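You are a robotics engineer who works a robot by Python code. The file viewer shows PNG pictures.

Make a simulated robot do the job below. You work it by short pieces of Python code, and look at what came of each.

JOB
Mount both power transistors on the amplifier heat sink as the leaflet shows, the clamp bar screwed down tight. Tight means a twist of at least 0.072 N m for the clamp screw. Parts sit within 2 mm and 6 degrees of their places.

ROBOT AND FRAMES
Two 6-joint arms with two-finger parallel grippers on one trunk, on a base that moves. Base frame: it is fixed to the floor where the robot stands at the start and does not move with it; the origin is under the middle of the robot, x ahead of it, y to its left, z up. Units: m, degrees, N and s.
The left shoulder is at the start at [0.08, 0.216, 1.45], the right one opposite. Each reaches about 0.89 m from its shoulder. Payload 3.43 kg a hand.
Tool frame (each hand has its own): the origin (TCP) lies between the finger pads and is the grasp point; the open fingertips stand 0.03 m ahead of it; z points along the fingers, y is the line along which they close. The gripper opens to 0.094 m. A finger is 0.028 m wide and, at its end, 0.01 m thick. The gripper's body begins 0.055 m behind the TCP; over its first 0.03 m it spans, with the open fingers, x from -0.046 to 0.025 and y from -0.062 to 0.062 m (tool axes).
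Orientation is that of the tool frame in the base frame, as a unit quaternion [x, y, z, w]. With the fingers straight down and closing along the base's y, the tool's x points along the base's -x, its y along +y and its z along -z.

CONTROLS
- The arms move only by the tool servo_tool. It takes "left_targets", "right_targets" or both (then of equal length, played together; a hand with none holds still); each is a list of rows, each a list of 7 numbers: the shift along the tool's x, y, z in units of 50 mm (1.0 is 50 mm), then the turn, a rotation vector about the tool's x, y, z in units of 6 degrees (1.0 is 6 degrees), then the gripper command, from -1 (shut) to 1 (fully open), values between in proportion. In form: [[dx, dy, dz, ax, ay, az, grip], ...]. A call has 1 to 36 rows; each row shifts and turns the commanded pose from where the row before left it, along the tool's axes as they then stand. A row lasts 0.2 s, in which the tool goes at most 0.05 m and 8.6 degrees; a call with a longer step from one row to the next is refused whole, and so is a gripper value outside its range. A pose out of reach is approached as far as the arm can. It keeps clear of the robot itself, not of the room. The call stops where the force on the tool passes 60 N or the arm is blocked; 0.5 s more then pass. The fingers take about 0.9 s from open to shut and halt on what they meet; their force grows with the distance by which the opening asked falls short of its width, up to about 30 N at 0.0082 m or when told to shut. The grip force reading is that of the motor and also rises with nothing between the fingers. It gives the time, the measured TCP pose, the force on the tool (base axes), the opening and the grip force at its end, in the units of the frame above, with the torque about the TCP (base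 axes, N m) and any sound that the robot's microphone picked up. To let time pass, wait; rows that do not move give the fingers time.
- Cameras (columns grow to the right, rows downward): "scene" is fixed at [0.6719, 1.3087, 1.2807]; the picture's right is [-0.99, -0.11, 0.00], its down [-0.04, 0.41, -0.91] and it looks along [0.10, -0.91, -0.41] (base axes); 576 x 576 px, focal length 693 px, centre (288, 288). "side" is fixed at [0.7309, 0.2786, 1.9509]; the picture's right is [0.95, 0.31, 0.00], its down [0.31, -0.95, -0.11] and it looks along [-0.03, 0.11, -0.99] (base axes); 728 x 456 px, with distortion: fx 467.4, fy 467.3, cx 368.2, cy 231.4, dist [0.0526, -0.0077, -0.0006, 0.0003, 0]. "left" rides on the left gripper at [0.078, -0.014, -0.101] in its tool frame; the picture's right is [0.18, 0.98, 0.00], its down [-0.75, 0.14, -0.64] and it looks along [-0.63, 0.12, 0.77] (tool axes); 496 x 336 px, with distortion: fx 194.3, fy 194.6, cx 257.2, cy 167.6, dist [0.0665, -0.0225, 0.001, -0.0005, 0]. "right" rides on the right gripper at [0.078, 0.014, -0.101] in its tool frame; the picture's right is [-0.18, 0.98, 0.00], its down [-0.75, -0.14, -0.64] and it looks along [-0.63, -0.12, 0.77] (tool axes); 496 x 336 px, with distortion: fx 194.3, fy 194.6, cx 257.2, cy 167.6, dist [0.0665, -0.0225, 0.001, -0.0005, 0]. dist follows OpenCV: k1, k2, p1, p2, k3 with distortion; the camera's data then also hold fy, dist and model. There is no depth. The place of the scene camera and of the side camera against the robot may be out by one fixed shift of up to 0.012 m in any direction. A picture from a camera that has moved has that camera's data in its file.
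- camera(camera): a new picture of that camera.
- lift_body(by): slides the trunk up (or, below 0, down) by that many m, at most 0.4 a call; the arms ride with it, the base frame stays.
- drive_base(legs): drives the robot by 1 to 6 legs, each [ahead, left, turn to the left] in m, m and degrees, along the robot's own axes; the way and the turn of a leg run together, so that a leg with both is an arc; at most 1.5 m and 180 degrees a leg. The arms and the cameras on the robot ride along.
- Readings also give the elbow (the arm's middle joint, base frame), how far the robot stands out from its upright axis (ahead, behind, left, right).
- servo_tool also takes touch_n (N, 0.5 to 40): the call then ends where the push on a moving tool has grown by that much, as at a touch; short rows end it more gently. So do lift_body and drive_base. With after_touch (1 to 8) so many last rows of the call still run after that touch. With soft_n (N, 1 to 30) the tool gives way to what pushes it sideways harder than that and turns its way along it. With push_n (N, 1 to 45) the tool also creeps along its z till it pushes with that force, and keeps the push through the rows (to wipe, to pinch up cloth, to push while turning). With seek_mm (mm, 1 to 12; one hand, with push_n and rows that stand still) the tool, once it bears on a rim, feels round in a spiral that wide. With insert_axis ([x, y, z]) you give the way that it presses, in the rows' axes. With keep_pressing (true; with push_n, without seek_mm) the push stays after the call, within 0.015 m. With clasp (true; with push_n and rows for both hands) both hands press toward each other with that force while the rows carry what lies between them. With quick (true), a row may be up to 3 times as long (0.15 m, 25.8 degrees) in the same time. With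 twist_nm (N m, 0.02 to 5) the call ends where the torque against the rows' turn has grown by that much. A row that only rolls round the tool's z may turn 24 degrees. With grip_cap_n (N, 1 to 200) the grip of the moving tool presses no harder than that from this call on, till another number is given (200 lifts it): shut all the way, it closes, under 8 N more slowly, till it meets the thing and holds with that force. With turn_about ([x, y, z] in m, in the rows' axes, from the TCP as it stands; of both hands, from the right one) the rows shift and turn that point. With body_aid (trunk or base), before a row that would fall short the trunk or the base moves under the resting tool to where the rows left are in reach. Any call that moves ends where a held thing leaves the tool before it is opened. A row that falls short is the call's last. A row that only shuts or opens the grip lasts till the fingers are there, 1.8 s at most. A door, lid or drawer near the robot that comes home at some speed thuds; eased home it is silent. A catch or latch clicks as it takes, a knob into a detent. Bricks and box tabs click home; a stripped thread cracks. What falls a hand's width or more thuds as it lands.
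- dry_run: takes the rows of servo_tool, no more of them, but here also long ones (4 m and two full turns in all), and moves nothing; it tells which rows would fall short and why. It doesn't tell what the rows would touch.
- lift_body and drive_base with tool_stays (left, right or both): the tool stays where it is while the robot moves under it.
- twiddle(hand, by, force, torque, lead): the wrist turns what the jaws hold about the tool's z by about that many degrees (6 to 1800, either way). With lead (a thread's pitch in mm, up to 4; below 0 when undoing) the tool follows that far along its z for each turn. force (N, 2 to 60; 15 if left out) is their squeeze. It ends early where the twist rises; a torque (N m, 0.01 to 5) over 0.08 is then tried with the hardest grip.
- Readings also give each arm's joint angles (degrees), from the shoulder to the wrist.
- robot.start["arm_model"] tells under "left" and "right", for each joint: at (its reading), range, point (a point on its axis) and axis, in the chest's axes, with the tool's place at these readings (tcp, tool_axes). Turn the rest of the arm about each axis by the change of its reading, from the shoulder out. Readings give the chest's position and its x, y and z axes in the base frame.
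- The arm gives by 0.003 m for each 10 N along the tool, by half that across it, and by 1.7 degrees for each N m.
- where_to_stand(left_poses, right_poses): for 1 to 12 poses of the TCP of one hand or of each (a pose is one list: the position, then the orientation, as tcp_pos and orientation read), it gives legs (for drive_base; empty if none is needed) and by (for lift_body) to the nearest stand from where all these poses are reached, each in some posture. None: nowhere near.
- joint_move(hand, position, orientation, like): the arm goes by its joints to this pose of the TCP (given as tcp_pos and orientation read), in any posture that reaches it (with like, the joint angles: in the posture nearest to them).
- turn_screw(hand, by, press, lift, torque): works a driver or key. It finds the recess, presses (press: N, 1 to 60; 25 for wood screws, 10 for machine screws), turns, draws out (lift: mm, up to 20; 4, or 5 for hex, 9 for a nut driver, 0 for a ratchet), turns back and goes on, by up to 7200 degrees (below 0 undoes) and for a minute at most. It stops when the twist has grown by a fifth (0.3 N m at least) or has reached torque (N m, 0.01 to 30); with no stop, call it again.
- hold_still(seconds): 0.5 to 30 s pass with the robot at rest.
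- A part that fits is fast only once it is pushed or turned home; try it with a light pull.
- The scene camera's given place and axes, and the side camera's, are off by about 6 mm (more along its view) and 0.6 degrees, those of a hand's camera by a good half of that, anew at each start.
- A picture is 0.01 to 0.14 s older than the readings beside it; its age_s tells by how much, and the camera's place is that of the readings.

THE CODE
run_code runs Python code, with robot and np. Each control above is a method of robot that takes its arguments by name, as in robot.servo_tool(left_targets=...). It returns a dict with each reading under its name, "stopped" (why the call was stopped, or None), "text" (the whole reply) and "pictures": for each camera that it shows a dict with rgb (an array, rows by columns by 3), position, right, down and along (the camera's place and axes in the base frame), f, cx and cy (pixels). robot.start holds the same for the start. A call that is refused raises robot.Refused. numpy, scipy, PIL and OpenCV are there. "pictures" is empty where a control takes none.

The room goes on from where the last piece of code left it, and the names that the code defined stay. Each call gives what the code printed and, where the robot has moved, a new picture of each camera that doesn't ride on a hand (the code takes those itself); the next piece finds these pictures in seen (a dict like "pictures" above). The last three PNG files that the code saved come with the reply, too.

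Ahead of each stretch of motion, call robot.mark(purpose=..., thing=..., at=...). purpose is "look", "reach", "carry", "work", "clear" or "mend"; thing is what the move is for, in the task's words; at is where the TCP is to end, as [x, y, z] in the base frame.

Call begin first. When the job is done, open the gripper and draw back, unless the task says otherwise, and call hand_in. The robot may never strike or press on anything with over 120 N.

Request:
begin()

```text
The code runs in /workdir/runs/start0.
time: 0.0
left_tcp_pos: [0.5582, 0.3424, 1.0353]
left_orientation: [0.0, 1.0, 0.0, 0.0]
left_wrist_force: [0.5, 0.9, -0.2]
left_moment: [0.01, -0.04, 0.0]
left_gripper_width: 0.0943
left_grip_force: 0.0
left_joint angles: [14.8, 25.7, 0.0, 89.3, 0.0, -115.0, -14.8]
left_elbow: [0.2637, 0.2634, 1.1373]
right_tcp_pos: [0.623, -0.1044, 1.0784]
right_orientation: [0.0, 1.0, 0.0, 0.0]
right_wrist_force: [0.6, 0.4, 0.0]
right_moment: [-0.02, -0.03, -0.03]
right_gripper_width: 0.0939
right_grip_force: 0.0
right_joint angles: [-11.6, 37.3, 0.0, 77.5, 0.0, -114.8, 11.6]
right_elbow: [0.3231, -0.1639, 1.1832]
trunk travel left (down, up): [-0.782, 0.058]
robot x, y, heading: [0.0001, 0.0019, -0.1]
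stands out: [0.669, 0.332, 0.404, 0.304]
chest position: [-0.0005, 0.0003, 1.4499]
chest axes: [[1.0, 0.0, -0.0003], [0.0, 1.0, -0.0001], [0.0003, 0.0001, 1.0]]
at 0 s; pictures: scene, side
```

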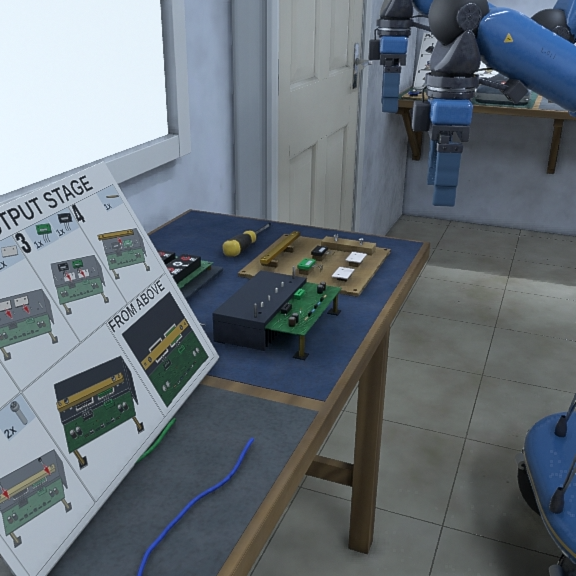

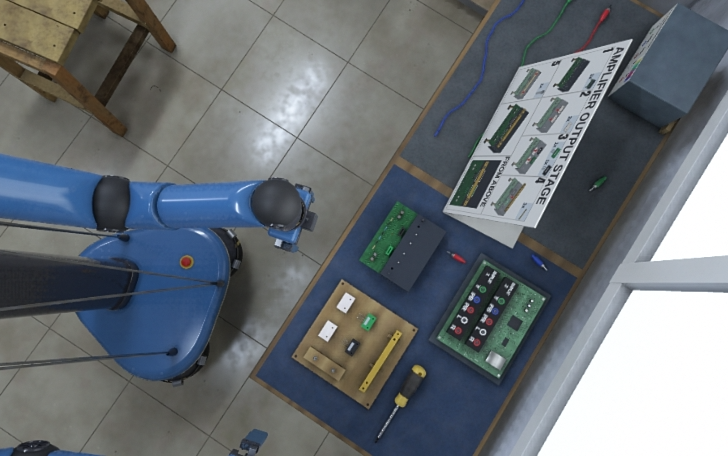

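```python
import cv2, json
from PIL import Image
print(robot.start.keys())
print({k:(v if k not in('pictures','text') else None) for k,v in robot.start.items()})
P={}
for c in ['scene','side','left','right']:
    r=robot.camera(camera=c)
    p=r['pictures'][c]; P[c]=p
    print(c,{k:v for k,v in p.items() if k!='rgb'})
def save(img,name,box=None,s=1):
    im=Image.fromarray(np.asarray(img).astype(np.uint8))
    if box: im=im.crop(box)
    im=im.resize((int(im.width*s),int(im.height*s)),Image.LANCZOS); im.save(name)
save(P['scene']['rgb'],'a.png',(0,150,240,576),3)
save(P['left']['rgb'],'b.png',None,2)
save(P['right']['rgb'],'c.png',None,2)
```

```text
dict_keys(['stopped', 'text', 'time', 'left_tcp_pos', 'left_orientation', 'left_wrist_force', 'left_moment', 'left_gripper_width', 'left_grip_force', 'left_joint angles', 'left_elbow', 'right_tcp_pos', 'right_orientation', 'right_wrist_force', 'right_moment', 'right_gripper_width', 'right_grip_force', 'right_joint angles', 'right_elbow', 'trunk travel left (down, up)', 'robot x, y, heading', 'stands out', 'chest position', 'chest axes', 'pictures', 'arm_model'])
{'stopped': None, 'text': None, 'time': 0.0, 'left_tcp_pos': [0.5582, 0.3424, 1.0353], 'left_orientation': [0.0, 1.0, 0.0, 0.0], 'left_wrist_force': [0.5, 0.9, -0.2], 'left_moment': [0.01, -0.04, 0.0], 'left_gripper_width': 0.0943, 'left_grip_force': 0.0, 'left_joint angles': [14.8, 25.7, 0.0, 89.3, 0.0, -115.0, -14.8], 'left_elbow': [0.2637, 0.2634, 1.1373], 'right_tcp_pos': [0.623, -0.1044, 1.0784], 'right_orientation': [0.0, 1.0, 0.0, 0.0], 'right_wrist_force': [0.6, 0.4, 0.0], 'right_moment': [-0.02, -0.03, -0.03], 'right_gripper_width': 0.0939, 'right_grip_force': 0.0, 'right_joint angles': [-11.6, 37.3, 0.0, 77.5, 0.0, -114.8, 11.6], 'right_elbow': [0.3231, -0.1639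, 1.1832], 'trunk travel left (down, up)': [-0.782, 0.058], 'robot x, y, heading': [0.0001, 0.0019, -0.1], 'stands out': [0.669, 0.332, 0.404, 0.304], 'chest position': [-0.0005, 0.0003, 1.4499], 'chest axes': [[1.0, 0.0, -0.0003], [0.0, 1.0, -0.0001], [0.0003, 0.0001, 1.0]], 'pictures': None, 'arm_model': {'left': {'at': [14.85, 25.67, 0.0, 89.33, 0.0, -115.0, -14.85], 'range': [[-107.0, 107.0], [-66.0, 124.0], [0.0, 0.0], [2.0, 147.0], [-164.0, 164.0], [-115.0, 115.0], [-172.0, 172.0]], 'point': [[0.0796, 0.2155, 0.1021], [0.0796, 0.2156, 0.0002], [0.1251, 0.2276, -0.0977], [0.2637, 0.2643, -0.3103], [0.3678, 0.2919, -0.3009], [0.557, 0.3421, -0.2096], [0.557, 0.3421, -0.2796]], 'axis': [[-0.0003, -0.0001, 1.0], [0.2562, -0.9666, 0.0], [0.0, 0.0, 0.0], [0.2562, -0.9666, 0.0], [-0.8759, -0.2322, -0.4229], [0.2562, -0.9666, 0.0], [-0.0003, -0.0001, 1.0]], 'slides': [False, False, False, False, False, False, False], 'tcp': [0.557, 0.3421, -0.4146], 'tool_axes': [[-1.0, 0.0, -0.0003], [0.0, 1.0, 0.0001], [0.0003, 0.0001, -1.0]]}, 'right': {'at': [-11.57, 37.33, 0.0, 77.47, 0.0, -114.8, 11.58], 'range': [[-107.0, 107.0], [-66.0, 124.0], [0.0, 0.0], [2.0, 147.0], [-164.0, 164.0], [-115.0, 115.0], [-172.0, 172.0]], 'point': [[0.0796, -0.2157, 0.1021], [0.0796, -0.2157, 0.0002], [0.1442, -0.2025, -0.0862], [0.3238, -0.1657, -0.2654], [0.4294, -0.1441, -0.2564], [0.6214, -0.1047, -0.1657], [0.6214, -0.1047, -0.2357]], 'axis': [[0.0003, 0.0001, -1.0], [0.2006, -0.9797, 0.0], [0.0, 0.0, 0.0], [0.2006, -0.9797, 0.0], [0.8892, 0.1821, 0.4198], [0.2006, -0.9797, 0.0], [0.0003, 0.0, -1.0]], 'slides': [False, False, False, False, False, False, False], 'tcp': [0.6215, -0.1047, -0.3707], 'tool_axes': [[-1.0, 0.0002, -0.0003], [0.0002, 1.0, 0.0], [0.0003, 0.0, -1.0]]}}}
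scene {'position': array([0.6719, 1.3087, 1.2807]), 'right': array([-0.9942, -0.1071,  0.    ]), 'down': array([-0.0439,  0.4076, -0.9121]), 'along': array([ 0.0977, -0.9069, -0.4099]), 'f': 693.1, 'cx': 288.0, 'cy': 288.0, 'age_s': 0.056}
side {'position': array([0.7309, 0.2786, 1.9509]), 'right': array([0.9514, 0.3079, 0.    ]), 'down': array([ 0.3059, -0.9453, -0.1131]), 'along': array([-0.0348,  0.1076, -0.9936]), 'f': 467.4, 'cx': 368.2, 'cy': 231.4, 'fy': 467.3, 'dist': array([ 0.0526, -0.0077, -0.0006,  0.0003,  0.    ]), 'model': 'radial', 'age_s': 0.09}
left {'position': array([0.4802, 0.3271, 1.1358]), 'right': array([-1.846e-01,  9.828e-01,  2.000e-04]), 'down': array([0.7535, 0.1414, 0.6422]), 'along': array([ 0.6311,  0.1187, -0.7666]), 'f': 194.3, 'cx': 257.2, 'cy': 167.6, 'fy': 194.6, 'dist': array([ 0.0665, -0.0225,  0.001 , -0.0005,  0.    ]), 'model': 'radial', 'age_s': 0.034}
right {'position': array([ 0.5423, -0.09  ,  1.1783]), 'right': array([1.852e-01, 9.827e-01, 2.000e-04]), 'down': array([ 0.753 , -0.142 ,  0.6424]), 'along': array([ 0.6313, -0.1189, -0.7663]), 'f': 194.3, 'cx': 257.2, 'cy': 167.6, 'fy': 194.6, 'dist': array([ 0.0665, -0.0225,  0.001 , -0.0005,  0.    ]), 'model': 'radial', 'age_s': 0.054}
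at 0 s; pictures: a.png, b.png, c.png
```

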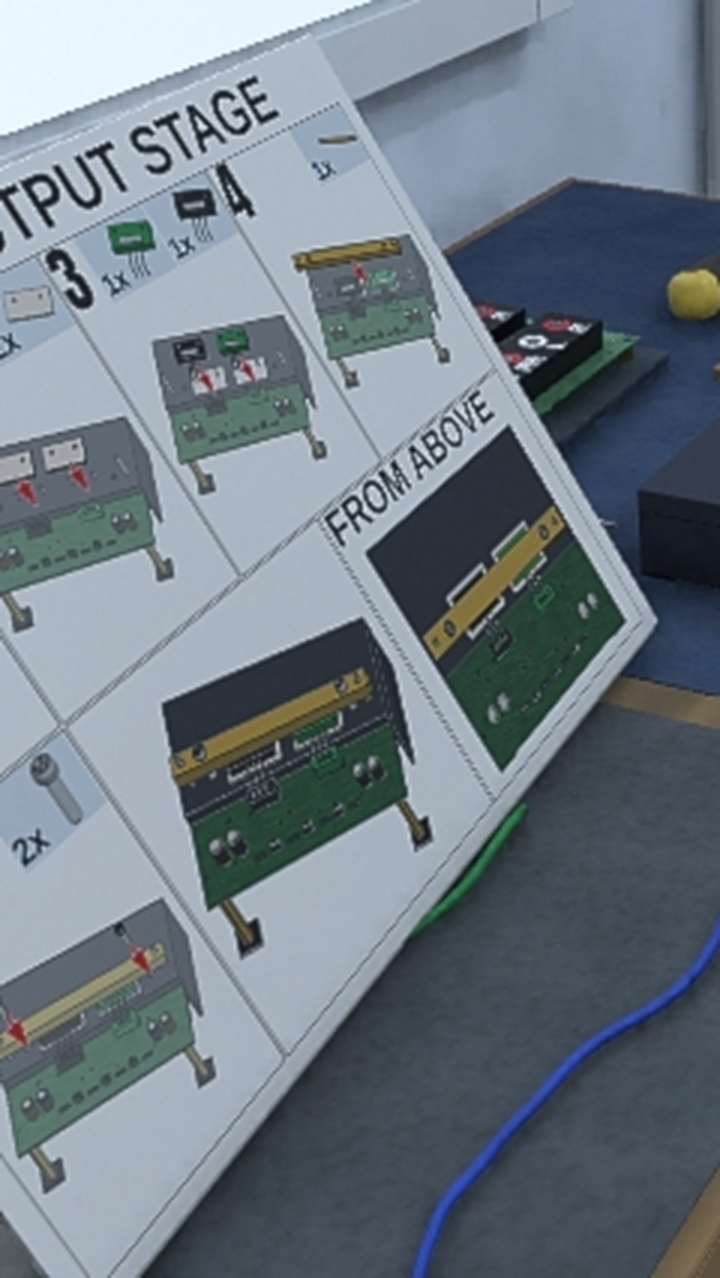

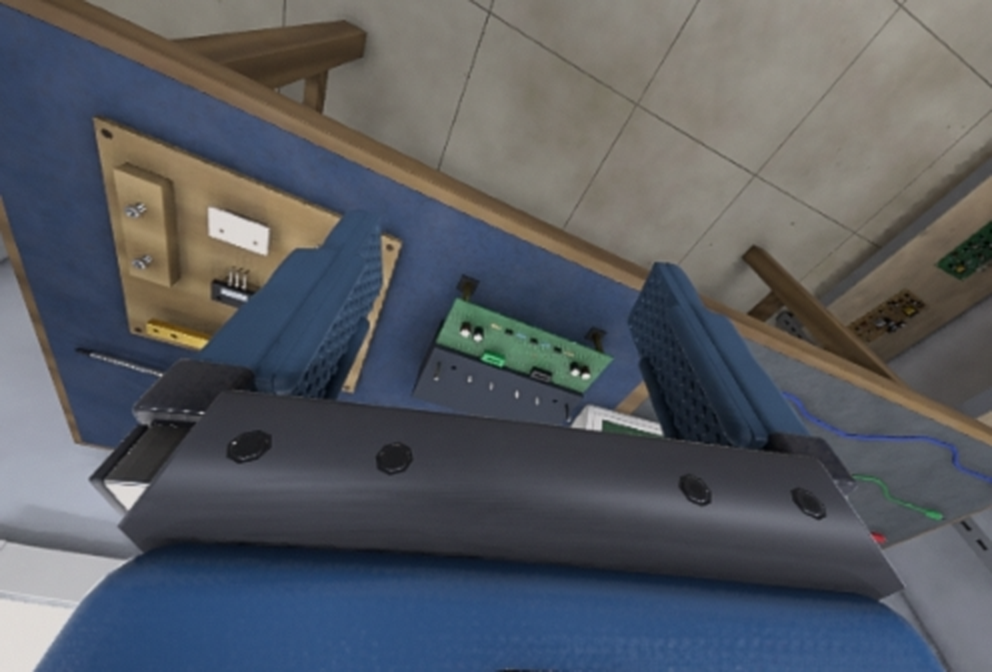

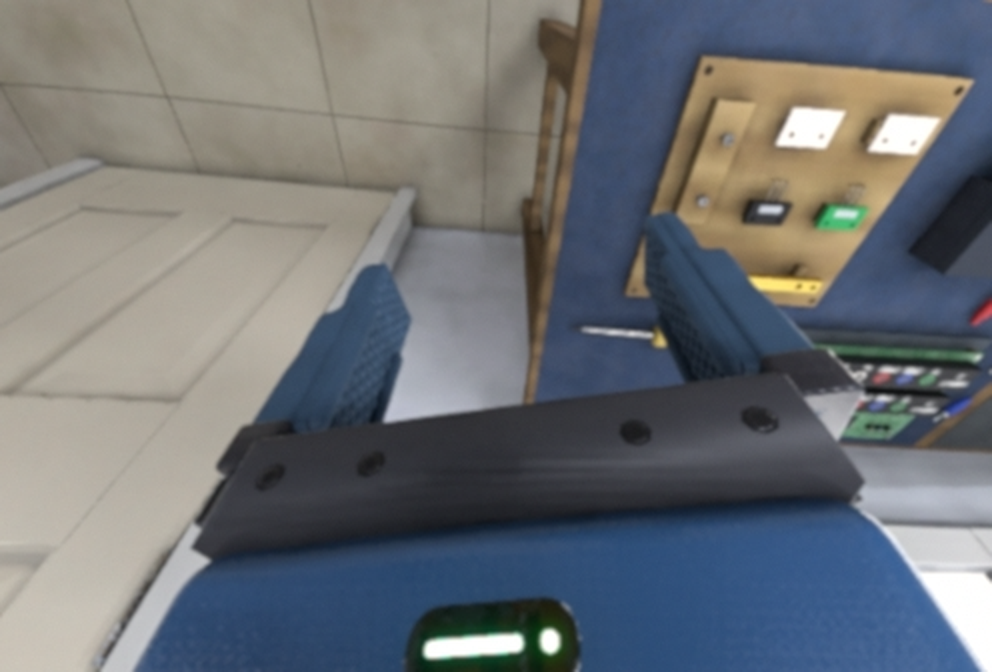

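```python
def avg(c,n=6):
    ims=[robot.camera(camera=c)['pictures'][c] for _ in range(n)]
    p=dict(ims[-1]); p['rgb']=np.mean([i['rgb'].astype(float) for i in ims],0)
    return p
for c in P: P[c]=avg(c)
save(P['side']['rgb'],'a.png',(430,30,640,250),5)
save(P['side']['rgb'],'b.png',(280,190,480,450),5)
save(P['scene']['rgb'],'c.png',(190,210,410,380),5)
```

```text
at 0 s; pictures: a.png, b.png, c.png
```

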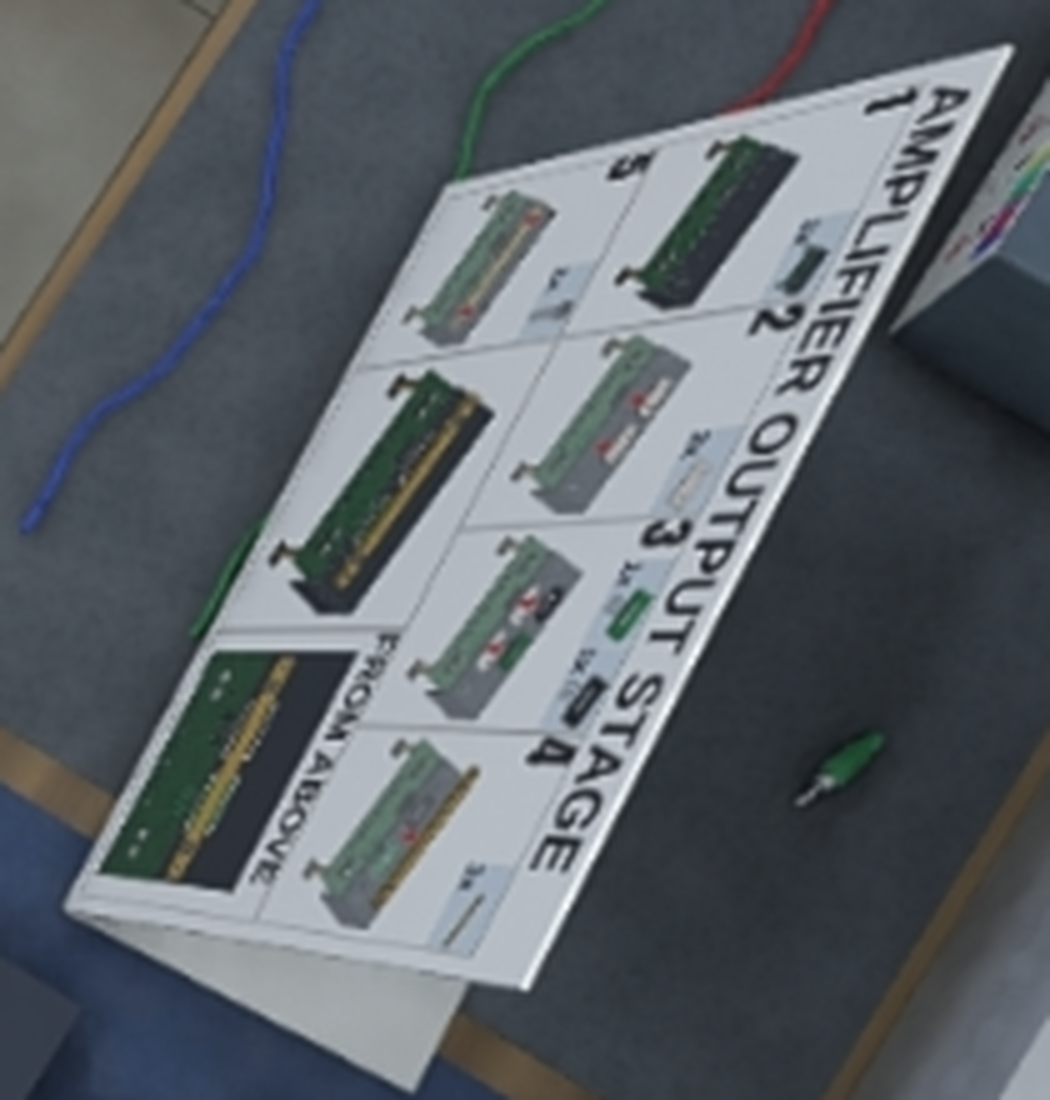

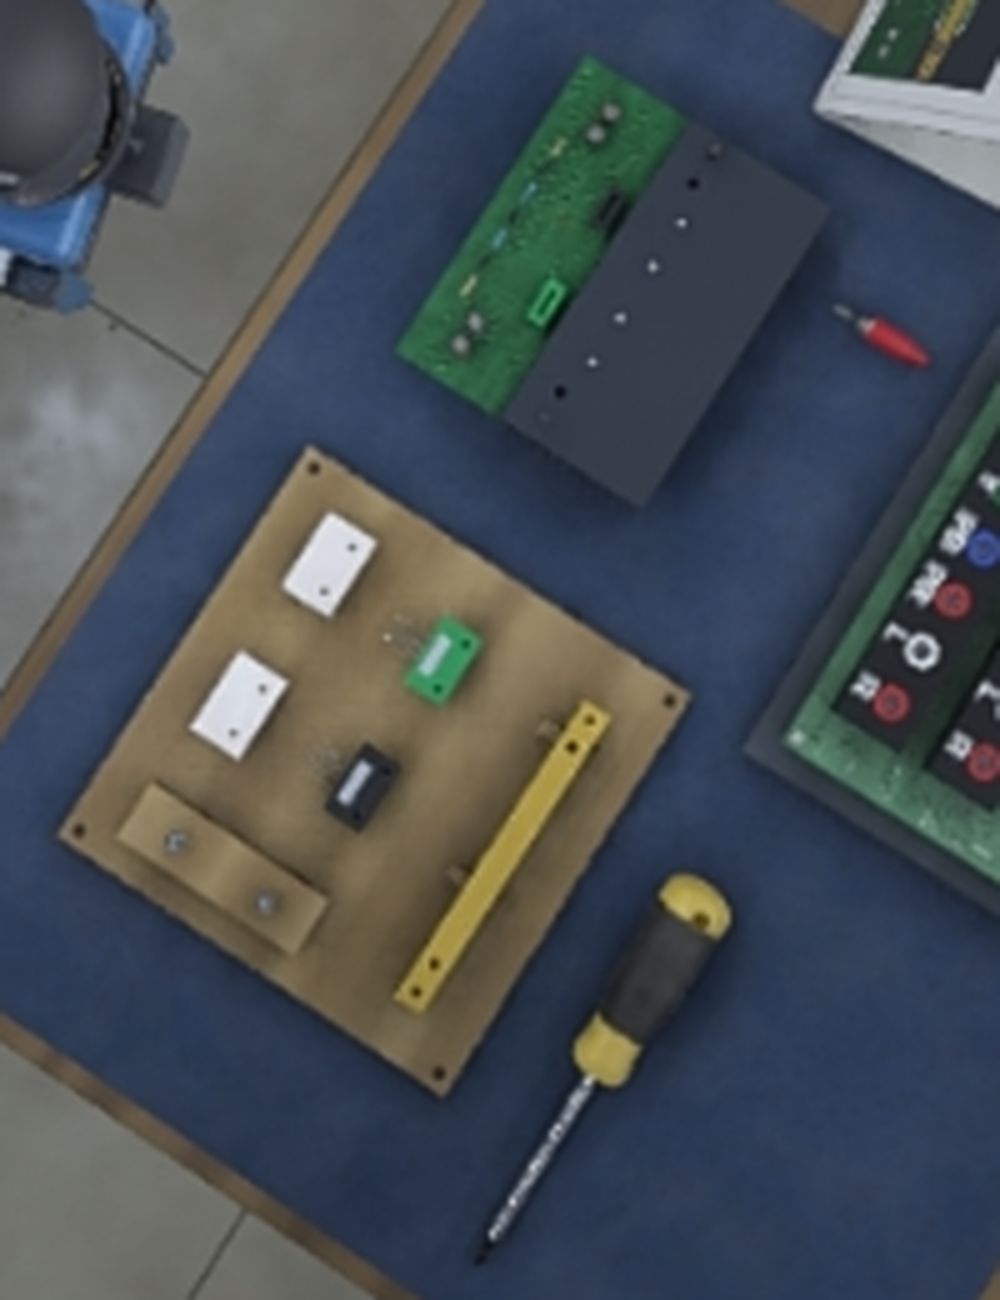

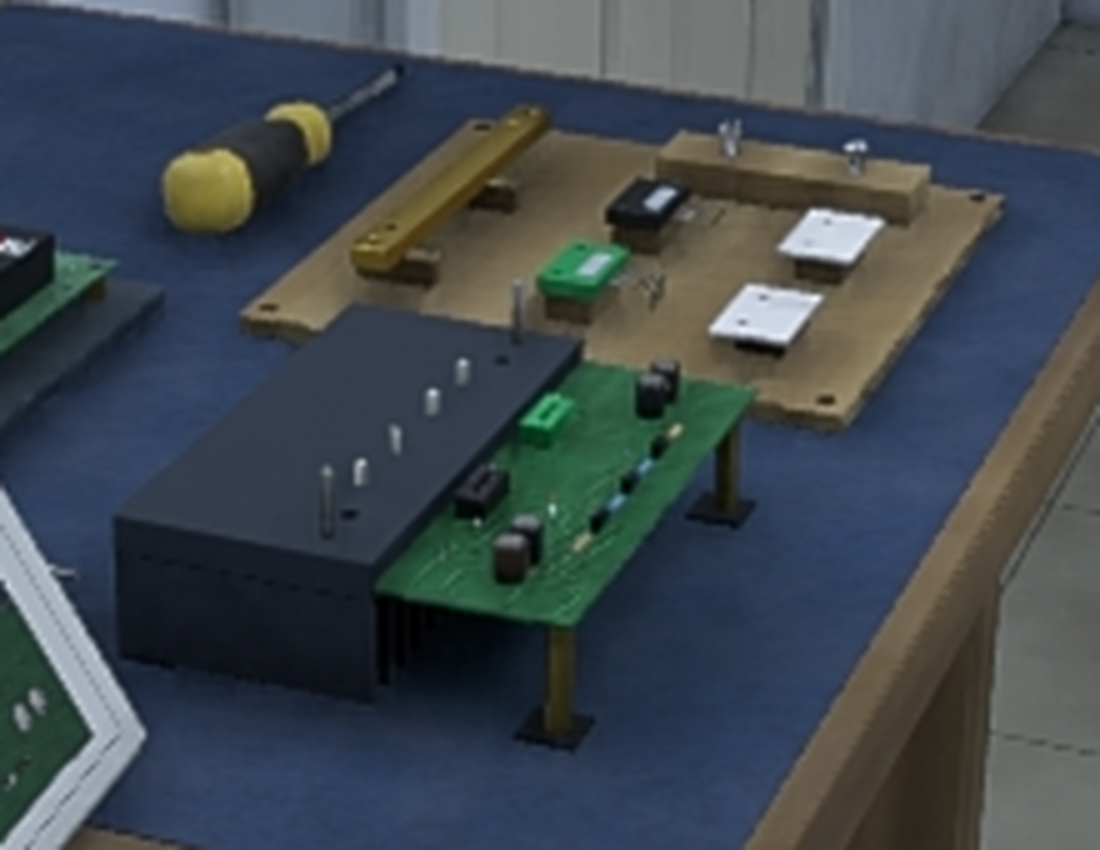

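```python
def Kd(p):
    K=np.array([[p['f'],0,p['cx']],[0,p.get('fy',p['f']),p['cy']],[0,0,1.]])
    return K,np.array(p.get('dist',np.zeros(5)),float)
def Rc(p): return np.array([p['right'],p['down'],p['along']])
def ray(p,uv):
    K,d=Kd(p); n=cv2.undistortPointsIter(np.array([[uv]],float),K,d,None,None,(3,50,1e-9))[0,0]
    v=Rc(p).T@np.array([n[0],n[1],1.]); return v/np.linalg.norm(v)
def onz(p,uv,z):
    v=ray(p,uv); o=np.array(p['position']); return o+v*(z-o[2])/v[2]
def proj(p,X):
    X=np.atleast_2d(np.array(X,float)); K,d=Kd(p)
    Xc=(X-p['position'])@Rc(p).T
    return cv2.projectPoints(Xc,np.zeros(3),np.zeros(3),K,d)[0][:,0]
def tri(obs):
    A=np.zeros((3,3));b=np.zeros(3)
    for p,uv in obs:
        v=ray(p,uv);M=np.eye(3)-np.outer(v,v);A+=M;b+=M@p['position']
    X=np.linalg.solve(A,b)
    return X,[np.round(proj(p,X)[0]-uv,1).tolist() for p,uv in obs]
S=lambda x,y:(280+(x+.5)/5-.5,190+(y+.5)/5-.5)
C=lambda x,y:(190+(x+.5)/5-.5,210+(y+.5)/5-.5)
L=lambda x,y:((x+.5)/2-.5,(y+.5)/2-.5)
np.set_printoptions(precision=4,suppress=True,linewidth=160)
pts={'sinkFL':(S(832,207),C(115,517)),'sinkFR':(S(641,506),C(355,305)),'sinkNL':(S(692,121),C(378,568)),'sinkNR':(S(503,416),C(583,341)),
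'holeL':(S(693,183),C(349,514)),'holeR':(S(560,391),C(502,360)),'pin1':(S(681,222),C(361,462)),'pin4':(S(592,361),C(462,361)),
'trayh1':(S(314,467),C(826,400)),'trayh2':(S(669,700),C(268,307)),'trayh3':(S(439,1073),C(482,127)),'trayh4':(S(79,831),C(977,197)),
'pad1':(S(329,564),C(766,313)),'pad2':(S(239,705),C(832,236)),'green':(S(444,660),C(583,262)),'black':(S(362,786),C(648,198)),
'scr1':(S(176,841),C(855,146)),'scr2':(S(267,903),C(730,125)),'barh1':(S(590,719),C(372,242)),'barh4':(S(416,991),C(532,111)),'tip':(S(479,1262),C(403,69))}
for k,(a,b) in pts.items(): print(k,*tri([(P['side'],a),(P['scene'],b)]))
# leaflet
A=lambda x,y:(430+(x+.5)/5-.5,30+(y+.5)/5-.5)
src=np.float32([A(1012,45),A(527,990),A(66,908),A(447,185)])
H=cv2.getPerspectiveTransform(src,np.float32([[0,0],[1400,0],[1400,1000],[0,1000]]))
save(np.clip(cv2.warpPerspective(P['side']['rgb'],H,(1400,1000),flags=cv2.INTER_CUBIC),0,255),'a.png')
B=lambda x,y:((x+.5)/3-.5,150+(y+.5)/3-.5)
src=np.float32([B(322,518),B(495,372),B(640,612),B(492,800)])
H=cv2.getPerspectiveTransform(src,np.float32([[1000,500],[1400,500],[1400,950],[1000,950]]))
save(np.clip(cv2.warpPerspective(P['scene']['rgb'],H,(1450,1000),flags=cv2.INTER_CUBIC),0,255),'b.png')
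```

```text
sinkFL [0.8684 0.4554 0.8515] [[0.6, 0.1], [1.0, 0.1]]
sinkFR [0.8243 0.2936 0.8503] [[0.5, 0.1], [0.7, 0.0]]
sinkNL [0.7926 0.4745 0.8495] [[0.2, 0.0], [0.3, -0.0]]
sinkNR [0.7498 0.3135 0.8498] [[0.3, 0.1], [0.4, -0.0]]
holeL [0.8032 0.4462 0.8514] [[0.8, 0.2], [1.4, 0.0]]
holeR [0.7725 0.3329 0.8507] [[0.6, 0.1], [0.9, -0.0]]
pin1 [0.8027 0.4258 0.8579] [[0.8, 0.2], [1.3, 0.0]]
pin4 [0.7826 0.3506 0.8575] [[0.7, 0.2], [1.1, 0.0]]
trayh1 [0.6721 0.2631 0.8107] [[0.7, 0.2], [1.1, -0.1]]
trayh2 [0.8675 0.2107 0.813 ] [[0.5, 0.1], [0.7, 0.0]]
trayh3 [0.815  0.014  0.8111] [[0.2, 0.0], [0.2, -0.0]]
trayh4 [0.6193 0.0659 0.8092] [[0.6, 0.2], [0.7, -0.1]]
pad1 [0.6938 0.2219 0.8235] [[0.7, 0.2], [1.0, -0.1]]
pad2 [0.6734 0.1462 0.8226] [[0.5, 0.1], [0.6, -0.1]]
green [0.759  0.1964 0.829 ] [[0.4, 0.1], [0.6, -0.0]]
black [0.7406 0.1293 0.8279] [[0.5, 0.1], [0.7, -0.0]]
scr1 [0.6661 0.0798 0.8329] [[0.6, 0.2], [0.8, -0.1]]
scr2 [0.7144 0.0666 0.8346] [[0.2, 0.1], [0.3, -0.0]]
barh1 [0.833  0.192  0.8314] [[0.6, 0.1], [0.8, 0.0]]
barh4 [0.7919 0.0499 0.8314] [[0.0, 0.0], [0.0, -0.0]]
tip [ 0.8575 -0.0604  0.8086] [[-0.2, -0.1], [-0.3, -0.1]]
at 0 s; pictures: a.png, b.png
```

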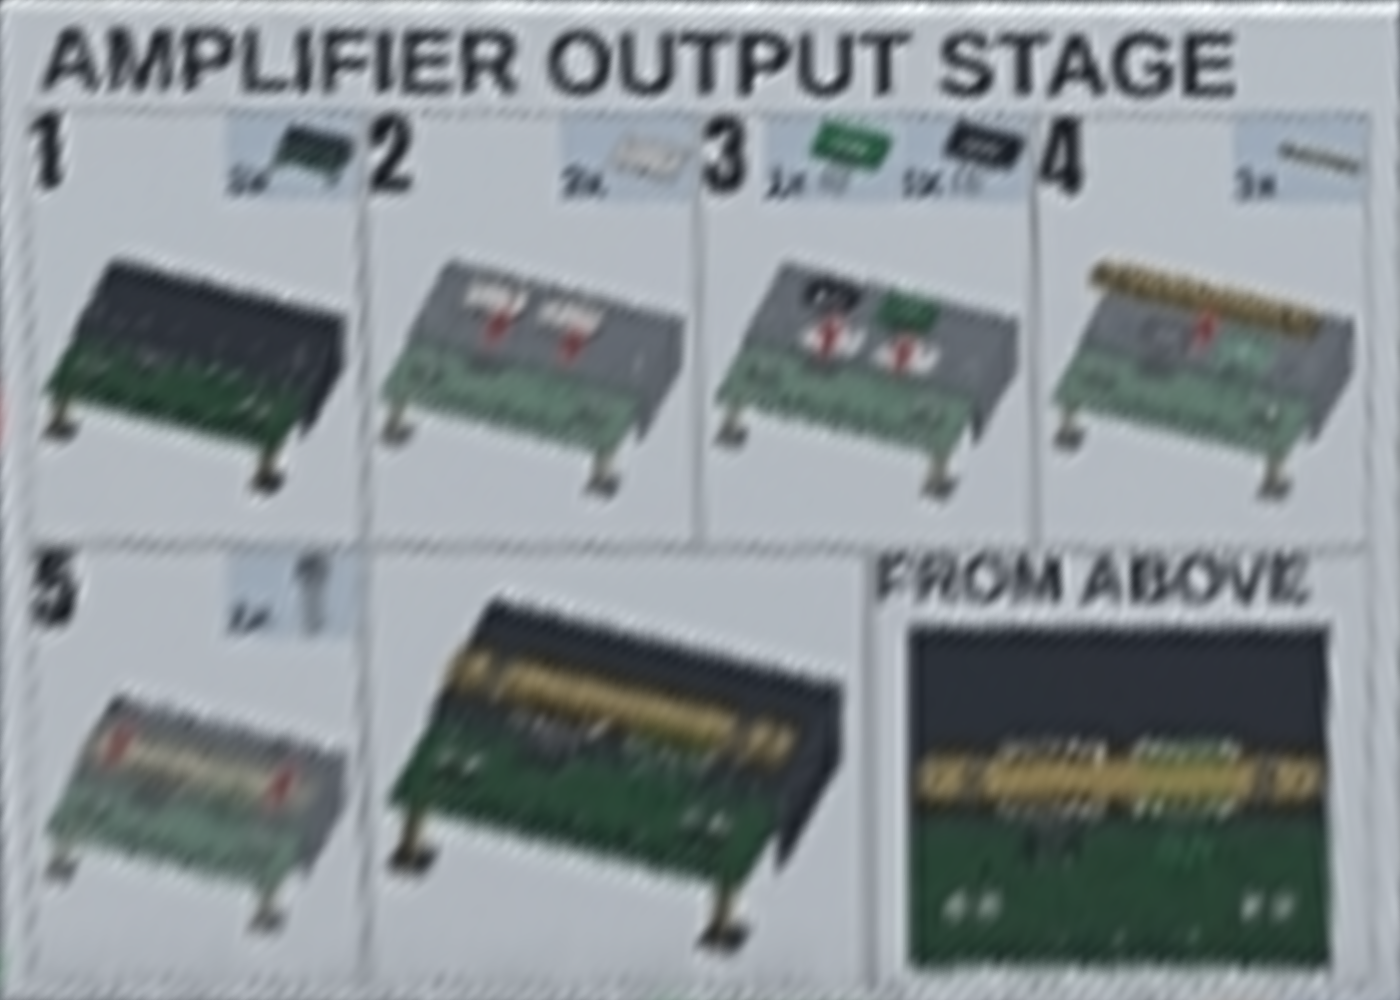

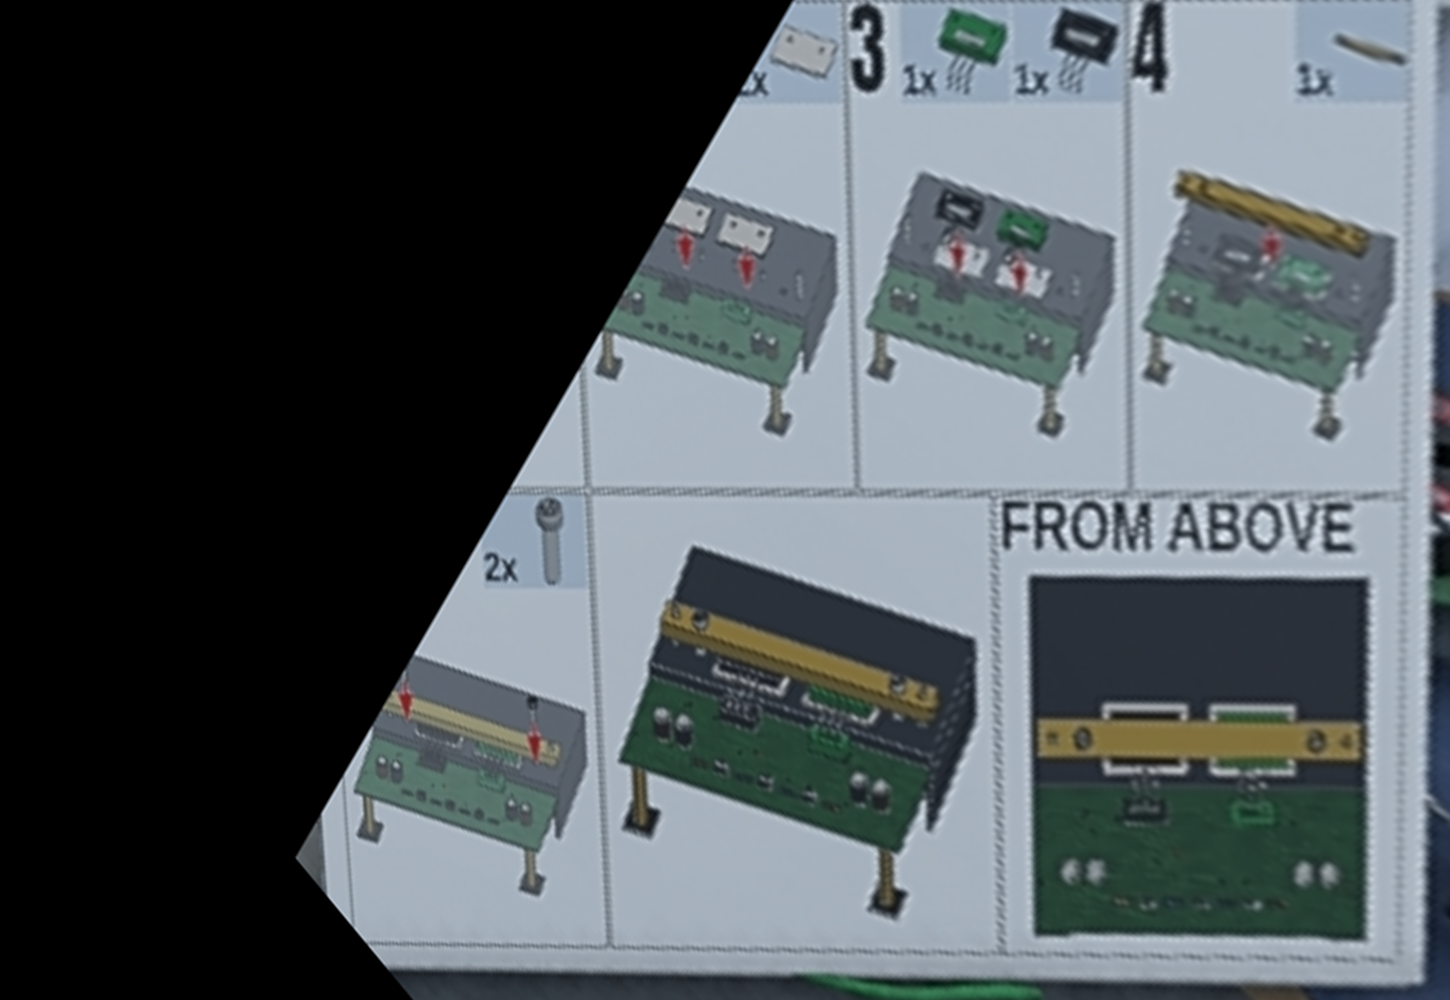

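```python
from scipy.spatial.transform import Rotation as Ro
from scipy.optimize import least_squares
sd=P['side'];sc=P['scene']
for n,uv,z in [('butt',S(706,880),0.822),('neck',S(592,1082),0.822),('hl',S(628,958),0.822),('hr',S(690,995),0.822),('corner',(251,376),0.804),('edge',(400,156),0.804),('base',(240,262),0.15),('base2',(226,310),0.25),
  ('leafNR',A(66,908),0.81),('pcbNL',S(588,55),0.842),('pcbNR',S(397,351),0.842)]:
    print(n,onz(sd,uv,z))
print('leg',onz(sc,(360,550),0))
print('leaf',tri([(sd,A(66,908)),(sc,B(657,622))]),tri([(sd,A(527,990)),(sc,B(317,35))]))
print('sink bottom',[ (z,proj(sc,[0.7926,0.4745,z])[0], C(375,700)) for z in (0.80,0.805,0.81)])
print('guide',[ (z,proj(sc,[0.8075,0.4610,z])[0], C(327,467),C(327,537)) for z in (0.85,0.87,0.875)])
AM=robot.start['arm_model']
def fk(side,q):
    m=AM[side];T=np.eye(4);el=None
    for i in range(7):
        a=np.array(m['axis'][i]);
        if np.linalg.norm(a)<.5: continue
        if i==3: el=(T@np.r_[m['point'][3],1])[:3]
        a=a/np.linalg.norm(a);p=np.array(m['point'][i]);R=Ro.from_rotvec(a*np.radians(q[i]-m['at'][i])).as_matrix()
        M=np.eye(4);M[:3,:3]=R;M[:3,3]=p-R@p;T=T@M
    E=np.eye(4);E[:3,:3]=np.array(m['tool_axes']).T;E[:3,3]=m['tcp']
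    return T@E,el
idx=[0,1,3,4,5,6]
def ik(side,pos,R,chest,q0=None):
    # chest=(x,y,z,yaw)
    Rz=Ro.from_euler('z',chest[3],degrees=True).as_matrix()
    p=Rz.T@(np.array(pos)-chest[:3]);Rt=Rz.T@R
    m=AM[side];lo=np.array(m['range'])[idx,0];hi=np.array(m['range'])[idx,1]
    q0=np.array(m['at'] if q0 is None else q0,float)
    def f(x):
        q=np.zeros(7);q[idx]=x;T,_=fk(side,q)
        return np.r_[(T[:3,3]-p)*1000,Ro.from_matrix(T[:3,:3].T@Rt).as_rotvec()*300]
    s=least_squares(f,np.clip(q0[idx],lo+.1,hi-.1),bounds=(lo,hi))
    q=np.zeros(7);q[idx]=s.x
    return q,np.linalg.norm(s.fun)
Rz=lambda a:Ro.from_euler('z',a,degrees=True).as_matrix()
D0=np.diag([-1.,1,-1])
Dn=lambda yaw:Rz(yaw)@D0
for ch in [(0.22,0.08,1.45,0),(0.22,0.15,1.45,-15),(0.26,0.10,1.45,-15),(0.26,0.10,1.42,0)]:
    ch=np.array(ch);print(ch)
    for n,s,p,R in [('pad','left',(0.694,0.222,0.853),Dn(-105)),('pad+','left',(0.694,0.222,0.853),Dn(75)),('padhi','left',(0.694,0.222,0.96),Dn(-105)),('sink','left',(0.79,0.41,0.88),Dn(-105)),('sink','left',(0.80,0.44,0.9),Dn(-15)),('bar','left',(0.81,0.12,0.853),Dn(-105)),
      ('drv','right',(0.885,0.065,0.835),Dn(75)),('drv','right',(0.885,0.065,0.835),Dn(-105)),('screw','left',(0.803,0.446,1.08),Dn(-15)),('screw','left',(0.772,0.333,1.08),Dn(-15))]:
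        q,e=ik(s,p,R,ch);print('  ',n,s,np.round(q),round(e,1))
```

```text
butt [0.9061 0.1375 0.822 ]
neck [0.8824 0.0347 0.822 ]
hl [0.8818 0.0926 0.822 ]
hr [0.9142 0.0857 0.822 ]
corner [ 0.5328 -0.0108  0.804 ]
edge [0.708  0.6087 0.804 ]
base [0.2365 0.2098 0.15  ]
base2 [0.2749 0.0372 0.25  ]
leafNR [0.8505 0.5064 0.81  ]
pcbNL [0.7354 0.4911 0.842 ]
pcbNR [0.6922 0.3275 0.842 ]
leg [0.6343 0.0123 0.    ]
leaf (array([0.8515, 0.5064, 0.8111]), [[0.5, 0.1], [0.9, 0.0]]) (array([0.9951, 0.4771, 1.0691]), [[-1.3, 0.0], [-1.8, -0.6]])
sink bottom [(0.8, array([265.9893, 354.8625]), (264.6, 349.6)), (0.805, array([265.9424, 351.7235]), (264.6, 349.6)), (0.81, array([265.8954, 348.5712]), (264.6, 349.6))]
guide [(0.85, array([256.1676, 317.91  ]), (255.0, 303.0), (255.0, 317.0)), (0.87, array([255.893 , 304.8642]), (255.0, 303.0), (255.0, 317.0)), (0.875, array([255.8236, 301.5676]), (255.0, 303.0), (255.0, 317.0))]
[0.22 0.08 1.45 0.  ]
   pad left [-11.   7.   0.  82.   0. -90. -94.] 0.0
   pad+ left [-11.   7.   0.  82.   0. -90.  86.] 0.0
   padhi left [ -11.    8.    0.  101.    0. -109.  -94.] 0.0
   sink left [  13.   25.    0.   62.    0.  -87. -118.] 0.0
   sink left [ 16.  28.   0.  61.   0. -89. -31.] 0.0
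   bar left [-19.  36.   0.  38.   0. -74. -86.] 0.0
   drv right [-19.  50.   0.  12.   0. -58. -56.] 51.2
   drv right [-19.  50.   0.  12.   0. -58. 124.] 51.3
   screw left [  17.   33.    0.   84.    0. -115.  -32.] 15.6
   screw left [   5.   23.    0.   96.    0. -115.  -20.] 39.4
[  0.22   0.15   1.45 -15.  ]
   pad left [ -4.   1.   0.  90.   0. -91. -86.] 0.0
   pad+ left [ -4.   1.   0.  90.   0. -91.  94.] 0.0
   padhi left [  -4.    2.    0.  108.    0. -110.  -86.] 0.0
   sink left [  24.   14.    0.   78.   -0.  -93. -114.] 0.0
   sink left [ 28.  17.   0.  78.  -0. -95. -28.] 0.0
   bar left [-10.  27.   0.  54.   0. -81. -80.] 0.0
   drv right [-28.  51.   0.  12.   0. -56. -62.] 81.4
   drv right [-28.  51.   0.  12.   0. -56. 118.] 81.4
   screw left [  29.   21.    0.   99.   -0. -115.  -29.] 43.3
   screw left [  14.   13.    0.  109.   -0. -115.  -14.] 56.4
[  0.26   0.1    1.45 -15.  ]
   pad left [  3.  -7.   0.  99.   0. -92. -93.] 0.0
   pad+ left [  3.  -7.   0.  99.   0. -92.  87.] 0.0
   padhi left [   3.   -6.    0.  117.    0. -111.  -93.] 0.0
   sink left [  32.    9.    0.   85.   -0.  -94. -122.] 0.0
   sink left [ 36.  13.   0.  84.  -0. -97. -36.] 0.0
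   bar left [ -7.  16.   0.  71.   0. -87. -83.] 0.0
   drv right [-33.  50.   0.  12.   0. -57. -57.] 62.5
   drv right [-33.  50.   0.  12.   0. -57. 123.] 62.6
   screw left [  36.   17.    0.  104.   -0. -115.  -36.] 50.9
   screw left [  22.    6.    0.  117.   -0. -115.  -22.] 63.6
[0.26 0.1  1.42 0.  ]
   pad left [-15.   2.   0.  95.   0. -96. -90.] 0.0
   pad+ left [-15.   2.   0.  95.   0. -96.  90.] 0.0
   padhi left [ -15.    4.    0.  111.    0. -115.  -90.] 2.1
   sink left [  12.   17.    0.   80.    0.  -97. -117.] 0.0
   sink left [ 15.  20.   0.  79.   0. -99. -30.] 0.0
   bar left [-23.  26.   0.  61.   0. -87. -82.] 0.0
   drv right [-18.  51.   0.  12.   0. -63. -57.] 4.3
   drv right [-18.  51.   0.  12.   0. -63. 123.] 4.4
   screw left [  16.   26.    0.   96.   -0. -115.  -31.] 56.8
   screw left [   2.   16.    0.  108.    0. -115.  -17.] 73.6
at 0 s; pictures: none, as the robot has not moved
```

```python
LOG=[]
def show(r,h=('left',)):
    print('t',r['time'],'stopped',r['stopped'])
    for s in h:
        print(s,np.array(r[s+'_tcp_pos']),r[s+'_orientation'],'F',r[s+'_wrist_force'],'M',r[s+'_moment'],'w',r[s+'_gripper_width'],'g',r[s+'_grip_force'],'q',r[s+'_joint angles'])
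    print('chest',r['chest position'],r['robot x, y, heading'])
r=robot.camera(camera='left');print(r['text'])
P0=dict(P)
robot.mark(purpose='reach',thing='insulating pad',at=[0.741,0.509,1.035])
r=robot.drive_base(legs=[[0.22,0.11,5]]);print(r['text'])
l=avg('left');rr=avg('right')
print({k:v for k,v in l.items() if k!='rgb'})
save(l['rgb'],'a.png',None,3);save(rr['rgb'],'b.png',None,3)
```

```text
taken
time: 3.0
left_tcp_pos: [0.739, 0.5135, 1.0349]
left_orientation: [-0.046, 0.999, 0.001, 0.001]
left_wrist_force: [0.1, -0.4, -0.3]
left_moment: [0.04, -0.02, 0.01]
left_gripper_width: 0.0943
left_grip_force: 0.1
left_joint angles: [14.8, 25.7, 0.0, 89.3, 0.0, -115.0, -14.8]
left_elbow: [0.4545, 0.4104, 1.1389]
right_tcp_pos: [0.8461, 0.0746, 1.0788]
right_orientation: [-0.046, 0.999, 0.0, 0.0]
right_wrist_force: [-0.1, 0.2, 1.0]
right_moment: [0.05, 0.03, -0.02]
right_gripper_width: 0.0939
right_grip_force: 0.2
right_joint angles: [-11.6, 37.3, 0.0, 77.5, 0.0, -114.8, 11.6]
right_elbow: [0.5539, -0.0116, 1.183]
trunk travel left (down, up): [-0.782, 0.058]
robot x, y, heading: [0.2138, 0.1234, 5.4]
stands out: [0.668, 0.403, 0.404, 0.368]
chest position: [0.216, 0.1216, 1.4506]
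chest axes: [[0.9957, 0.0931, 0.0003], [-0.0931, 0.9957, 0.0005], [-0.0003, -0.0005, 1.0]]
{'position': array([0.664 , 0.4911, 1.1358]), 'right': array([-0.2751,  0.9614, -0.0009]), 'down': array([0.7374, 0.2116, 0.6413]), 'along': array([ 0.6168,  0.1757, -0.7673]), 'f': 194.3, 'cx': 257.2, 'cy': 167.6, 'fy': 194.6, 'dist': array([ 0.0665, -0.0225,  0.001 , -0.0005,  0.    ]), 'model': 'radial', 'age_s': 0.033}
at 3 s; pictures: scene, side, a.png, b.png
```

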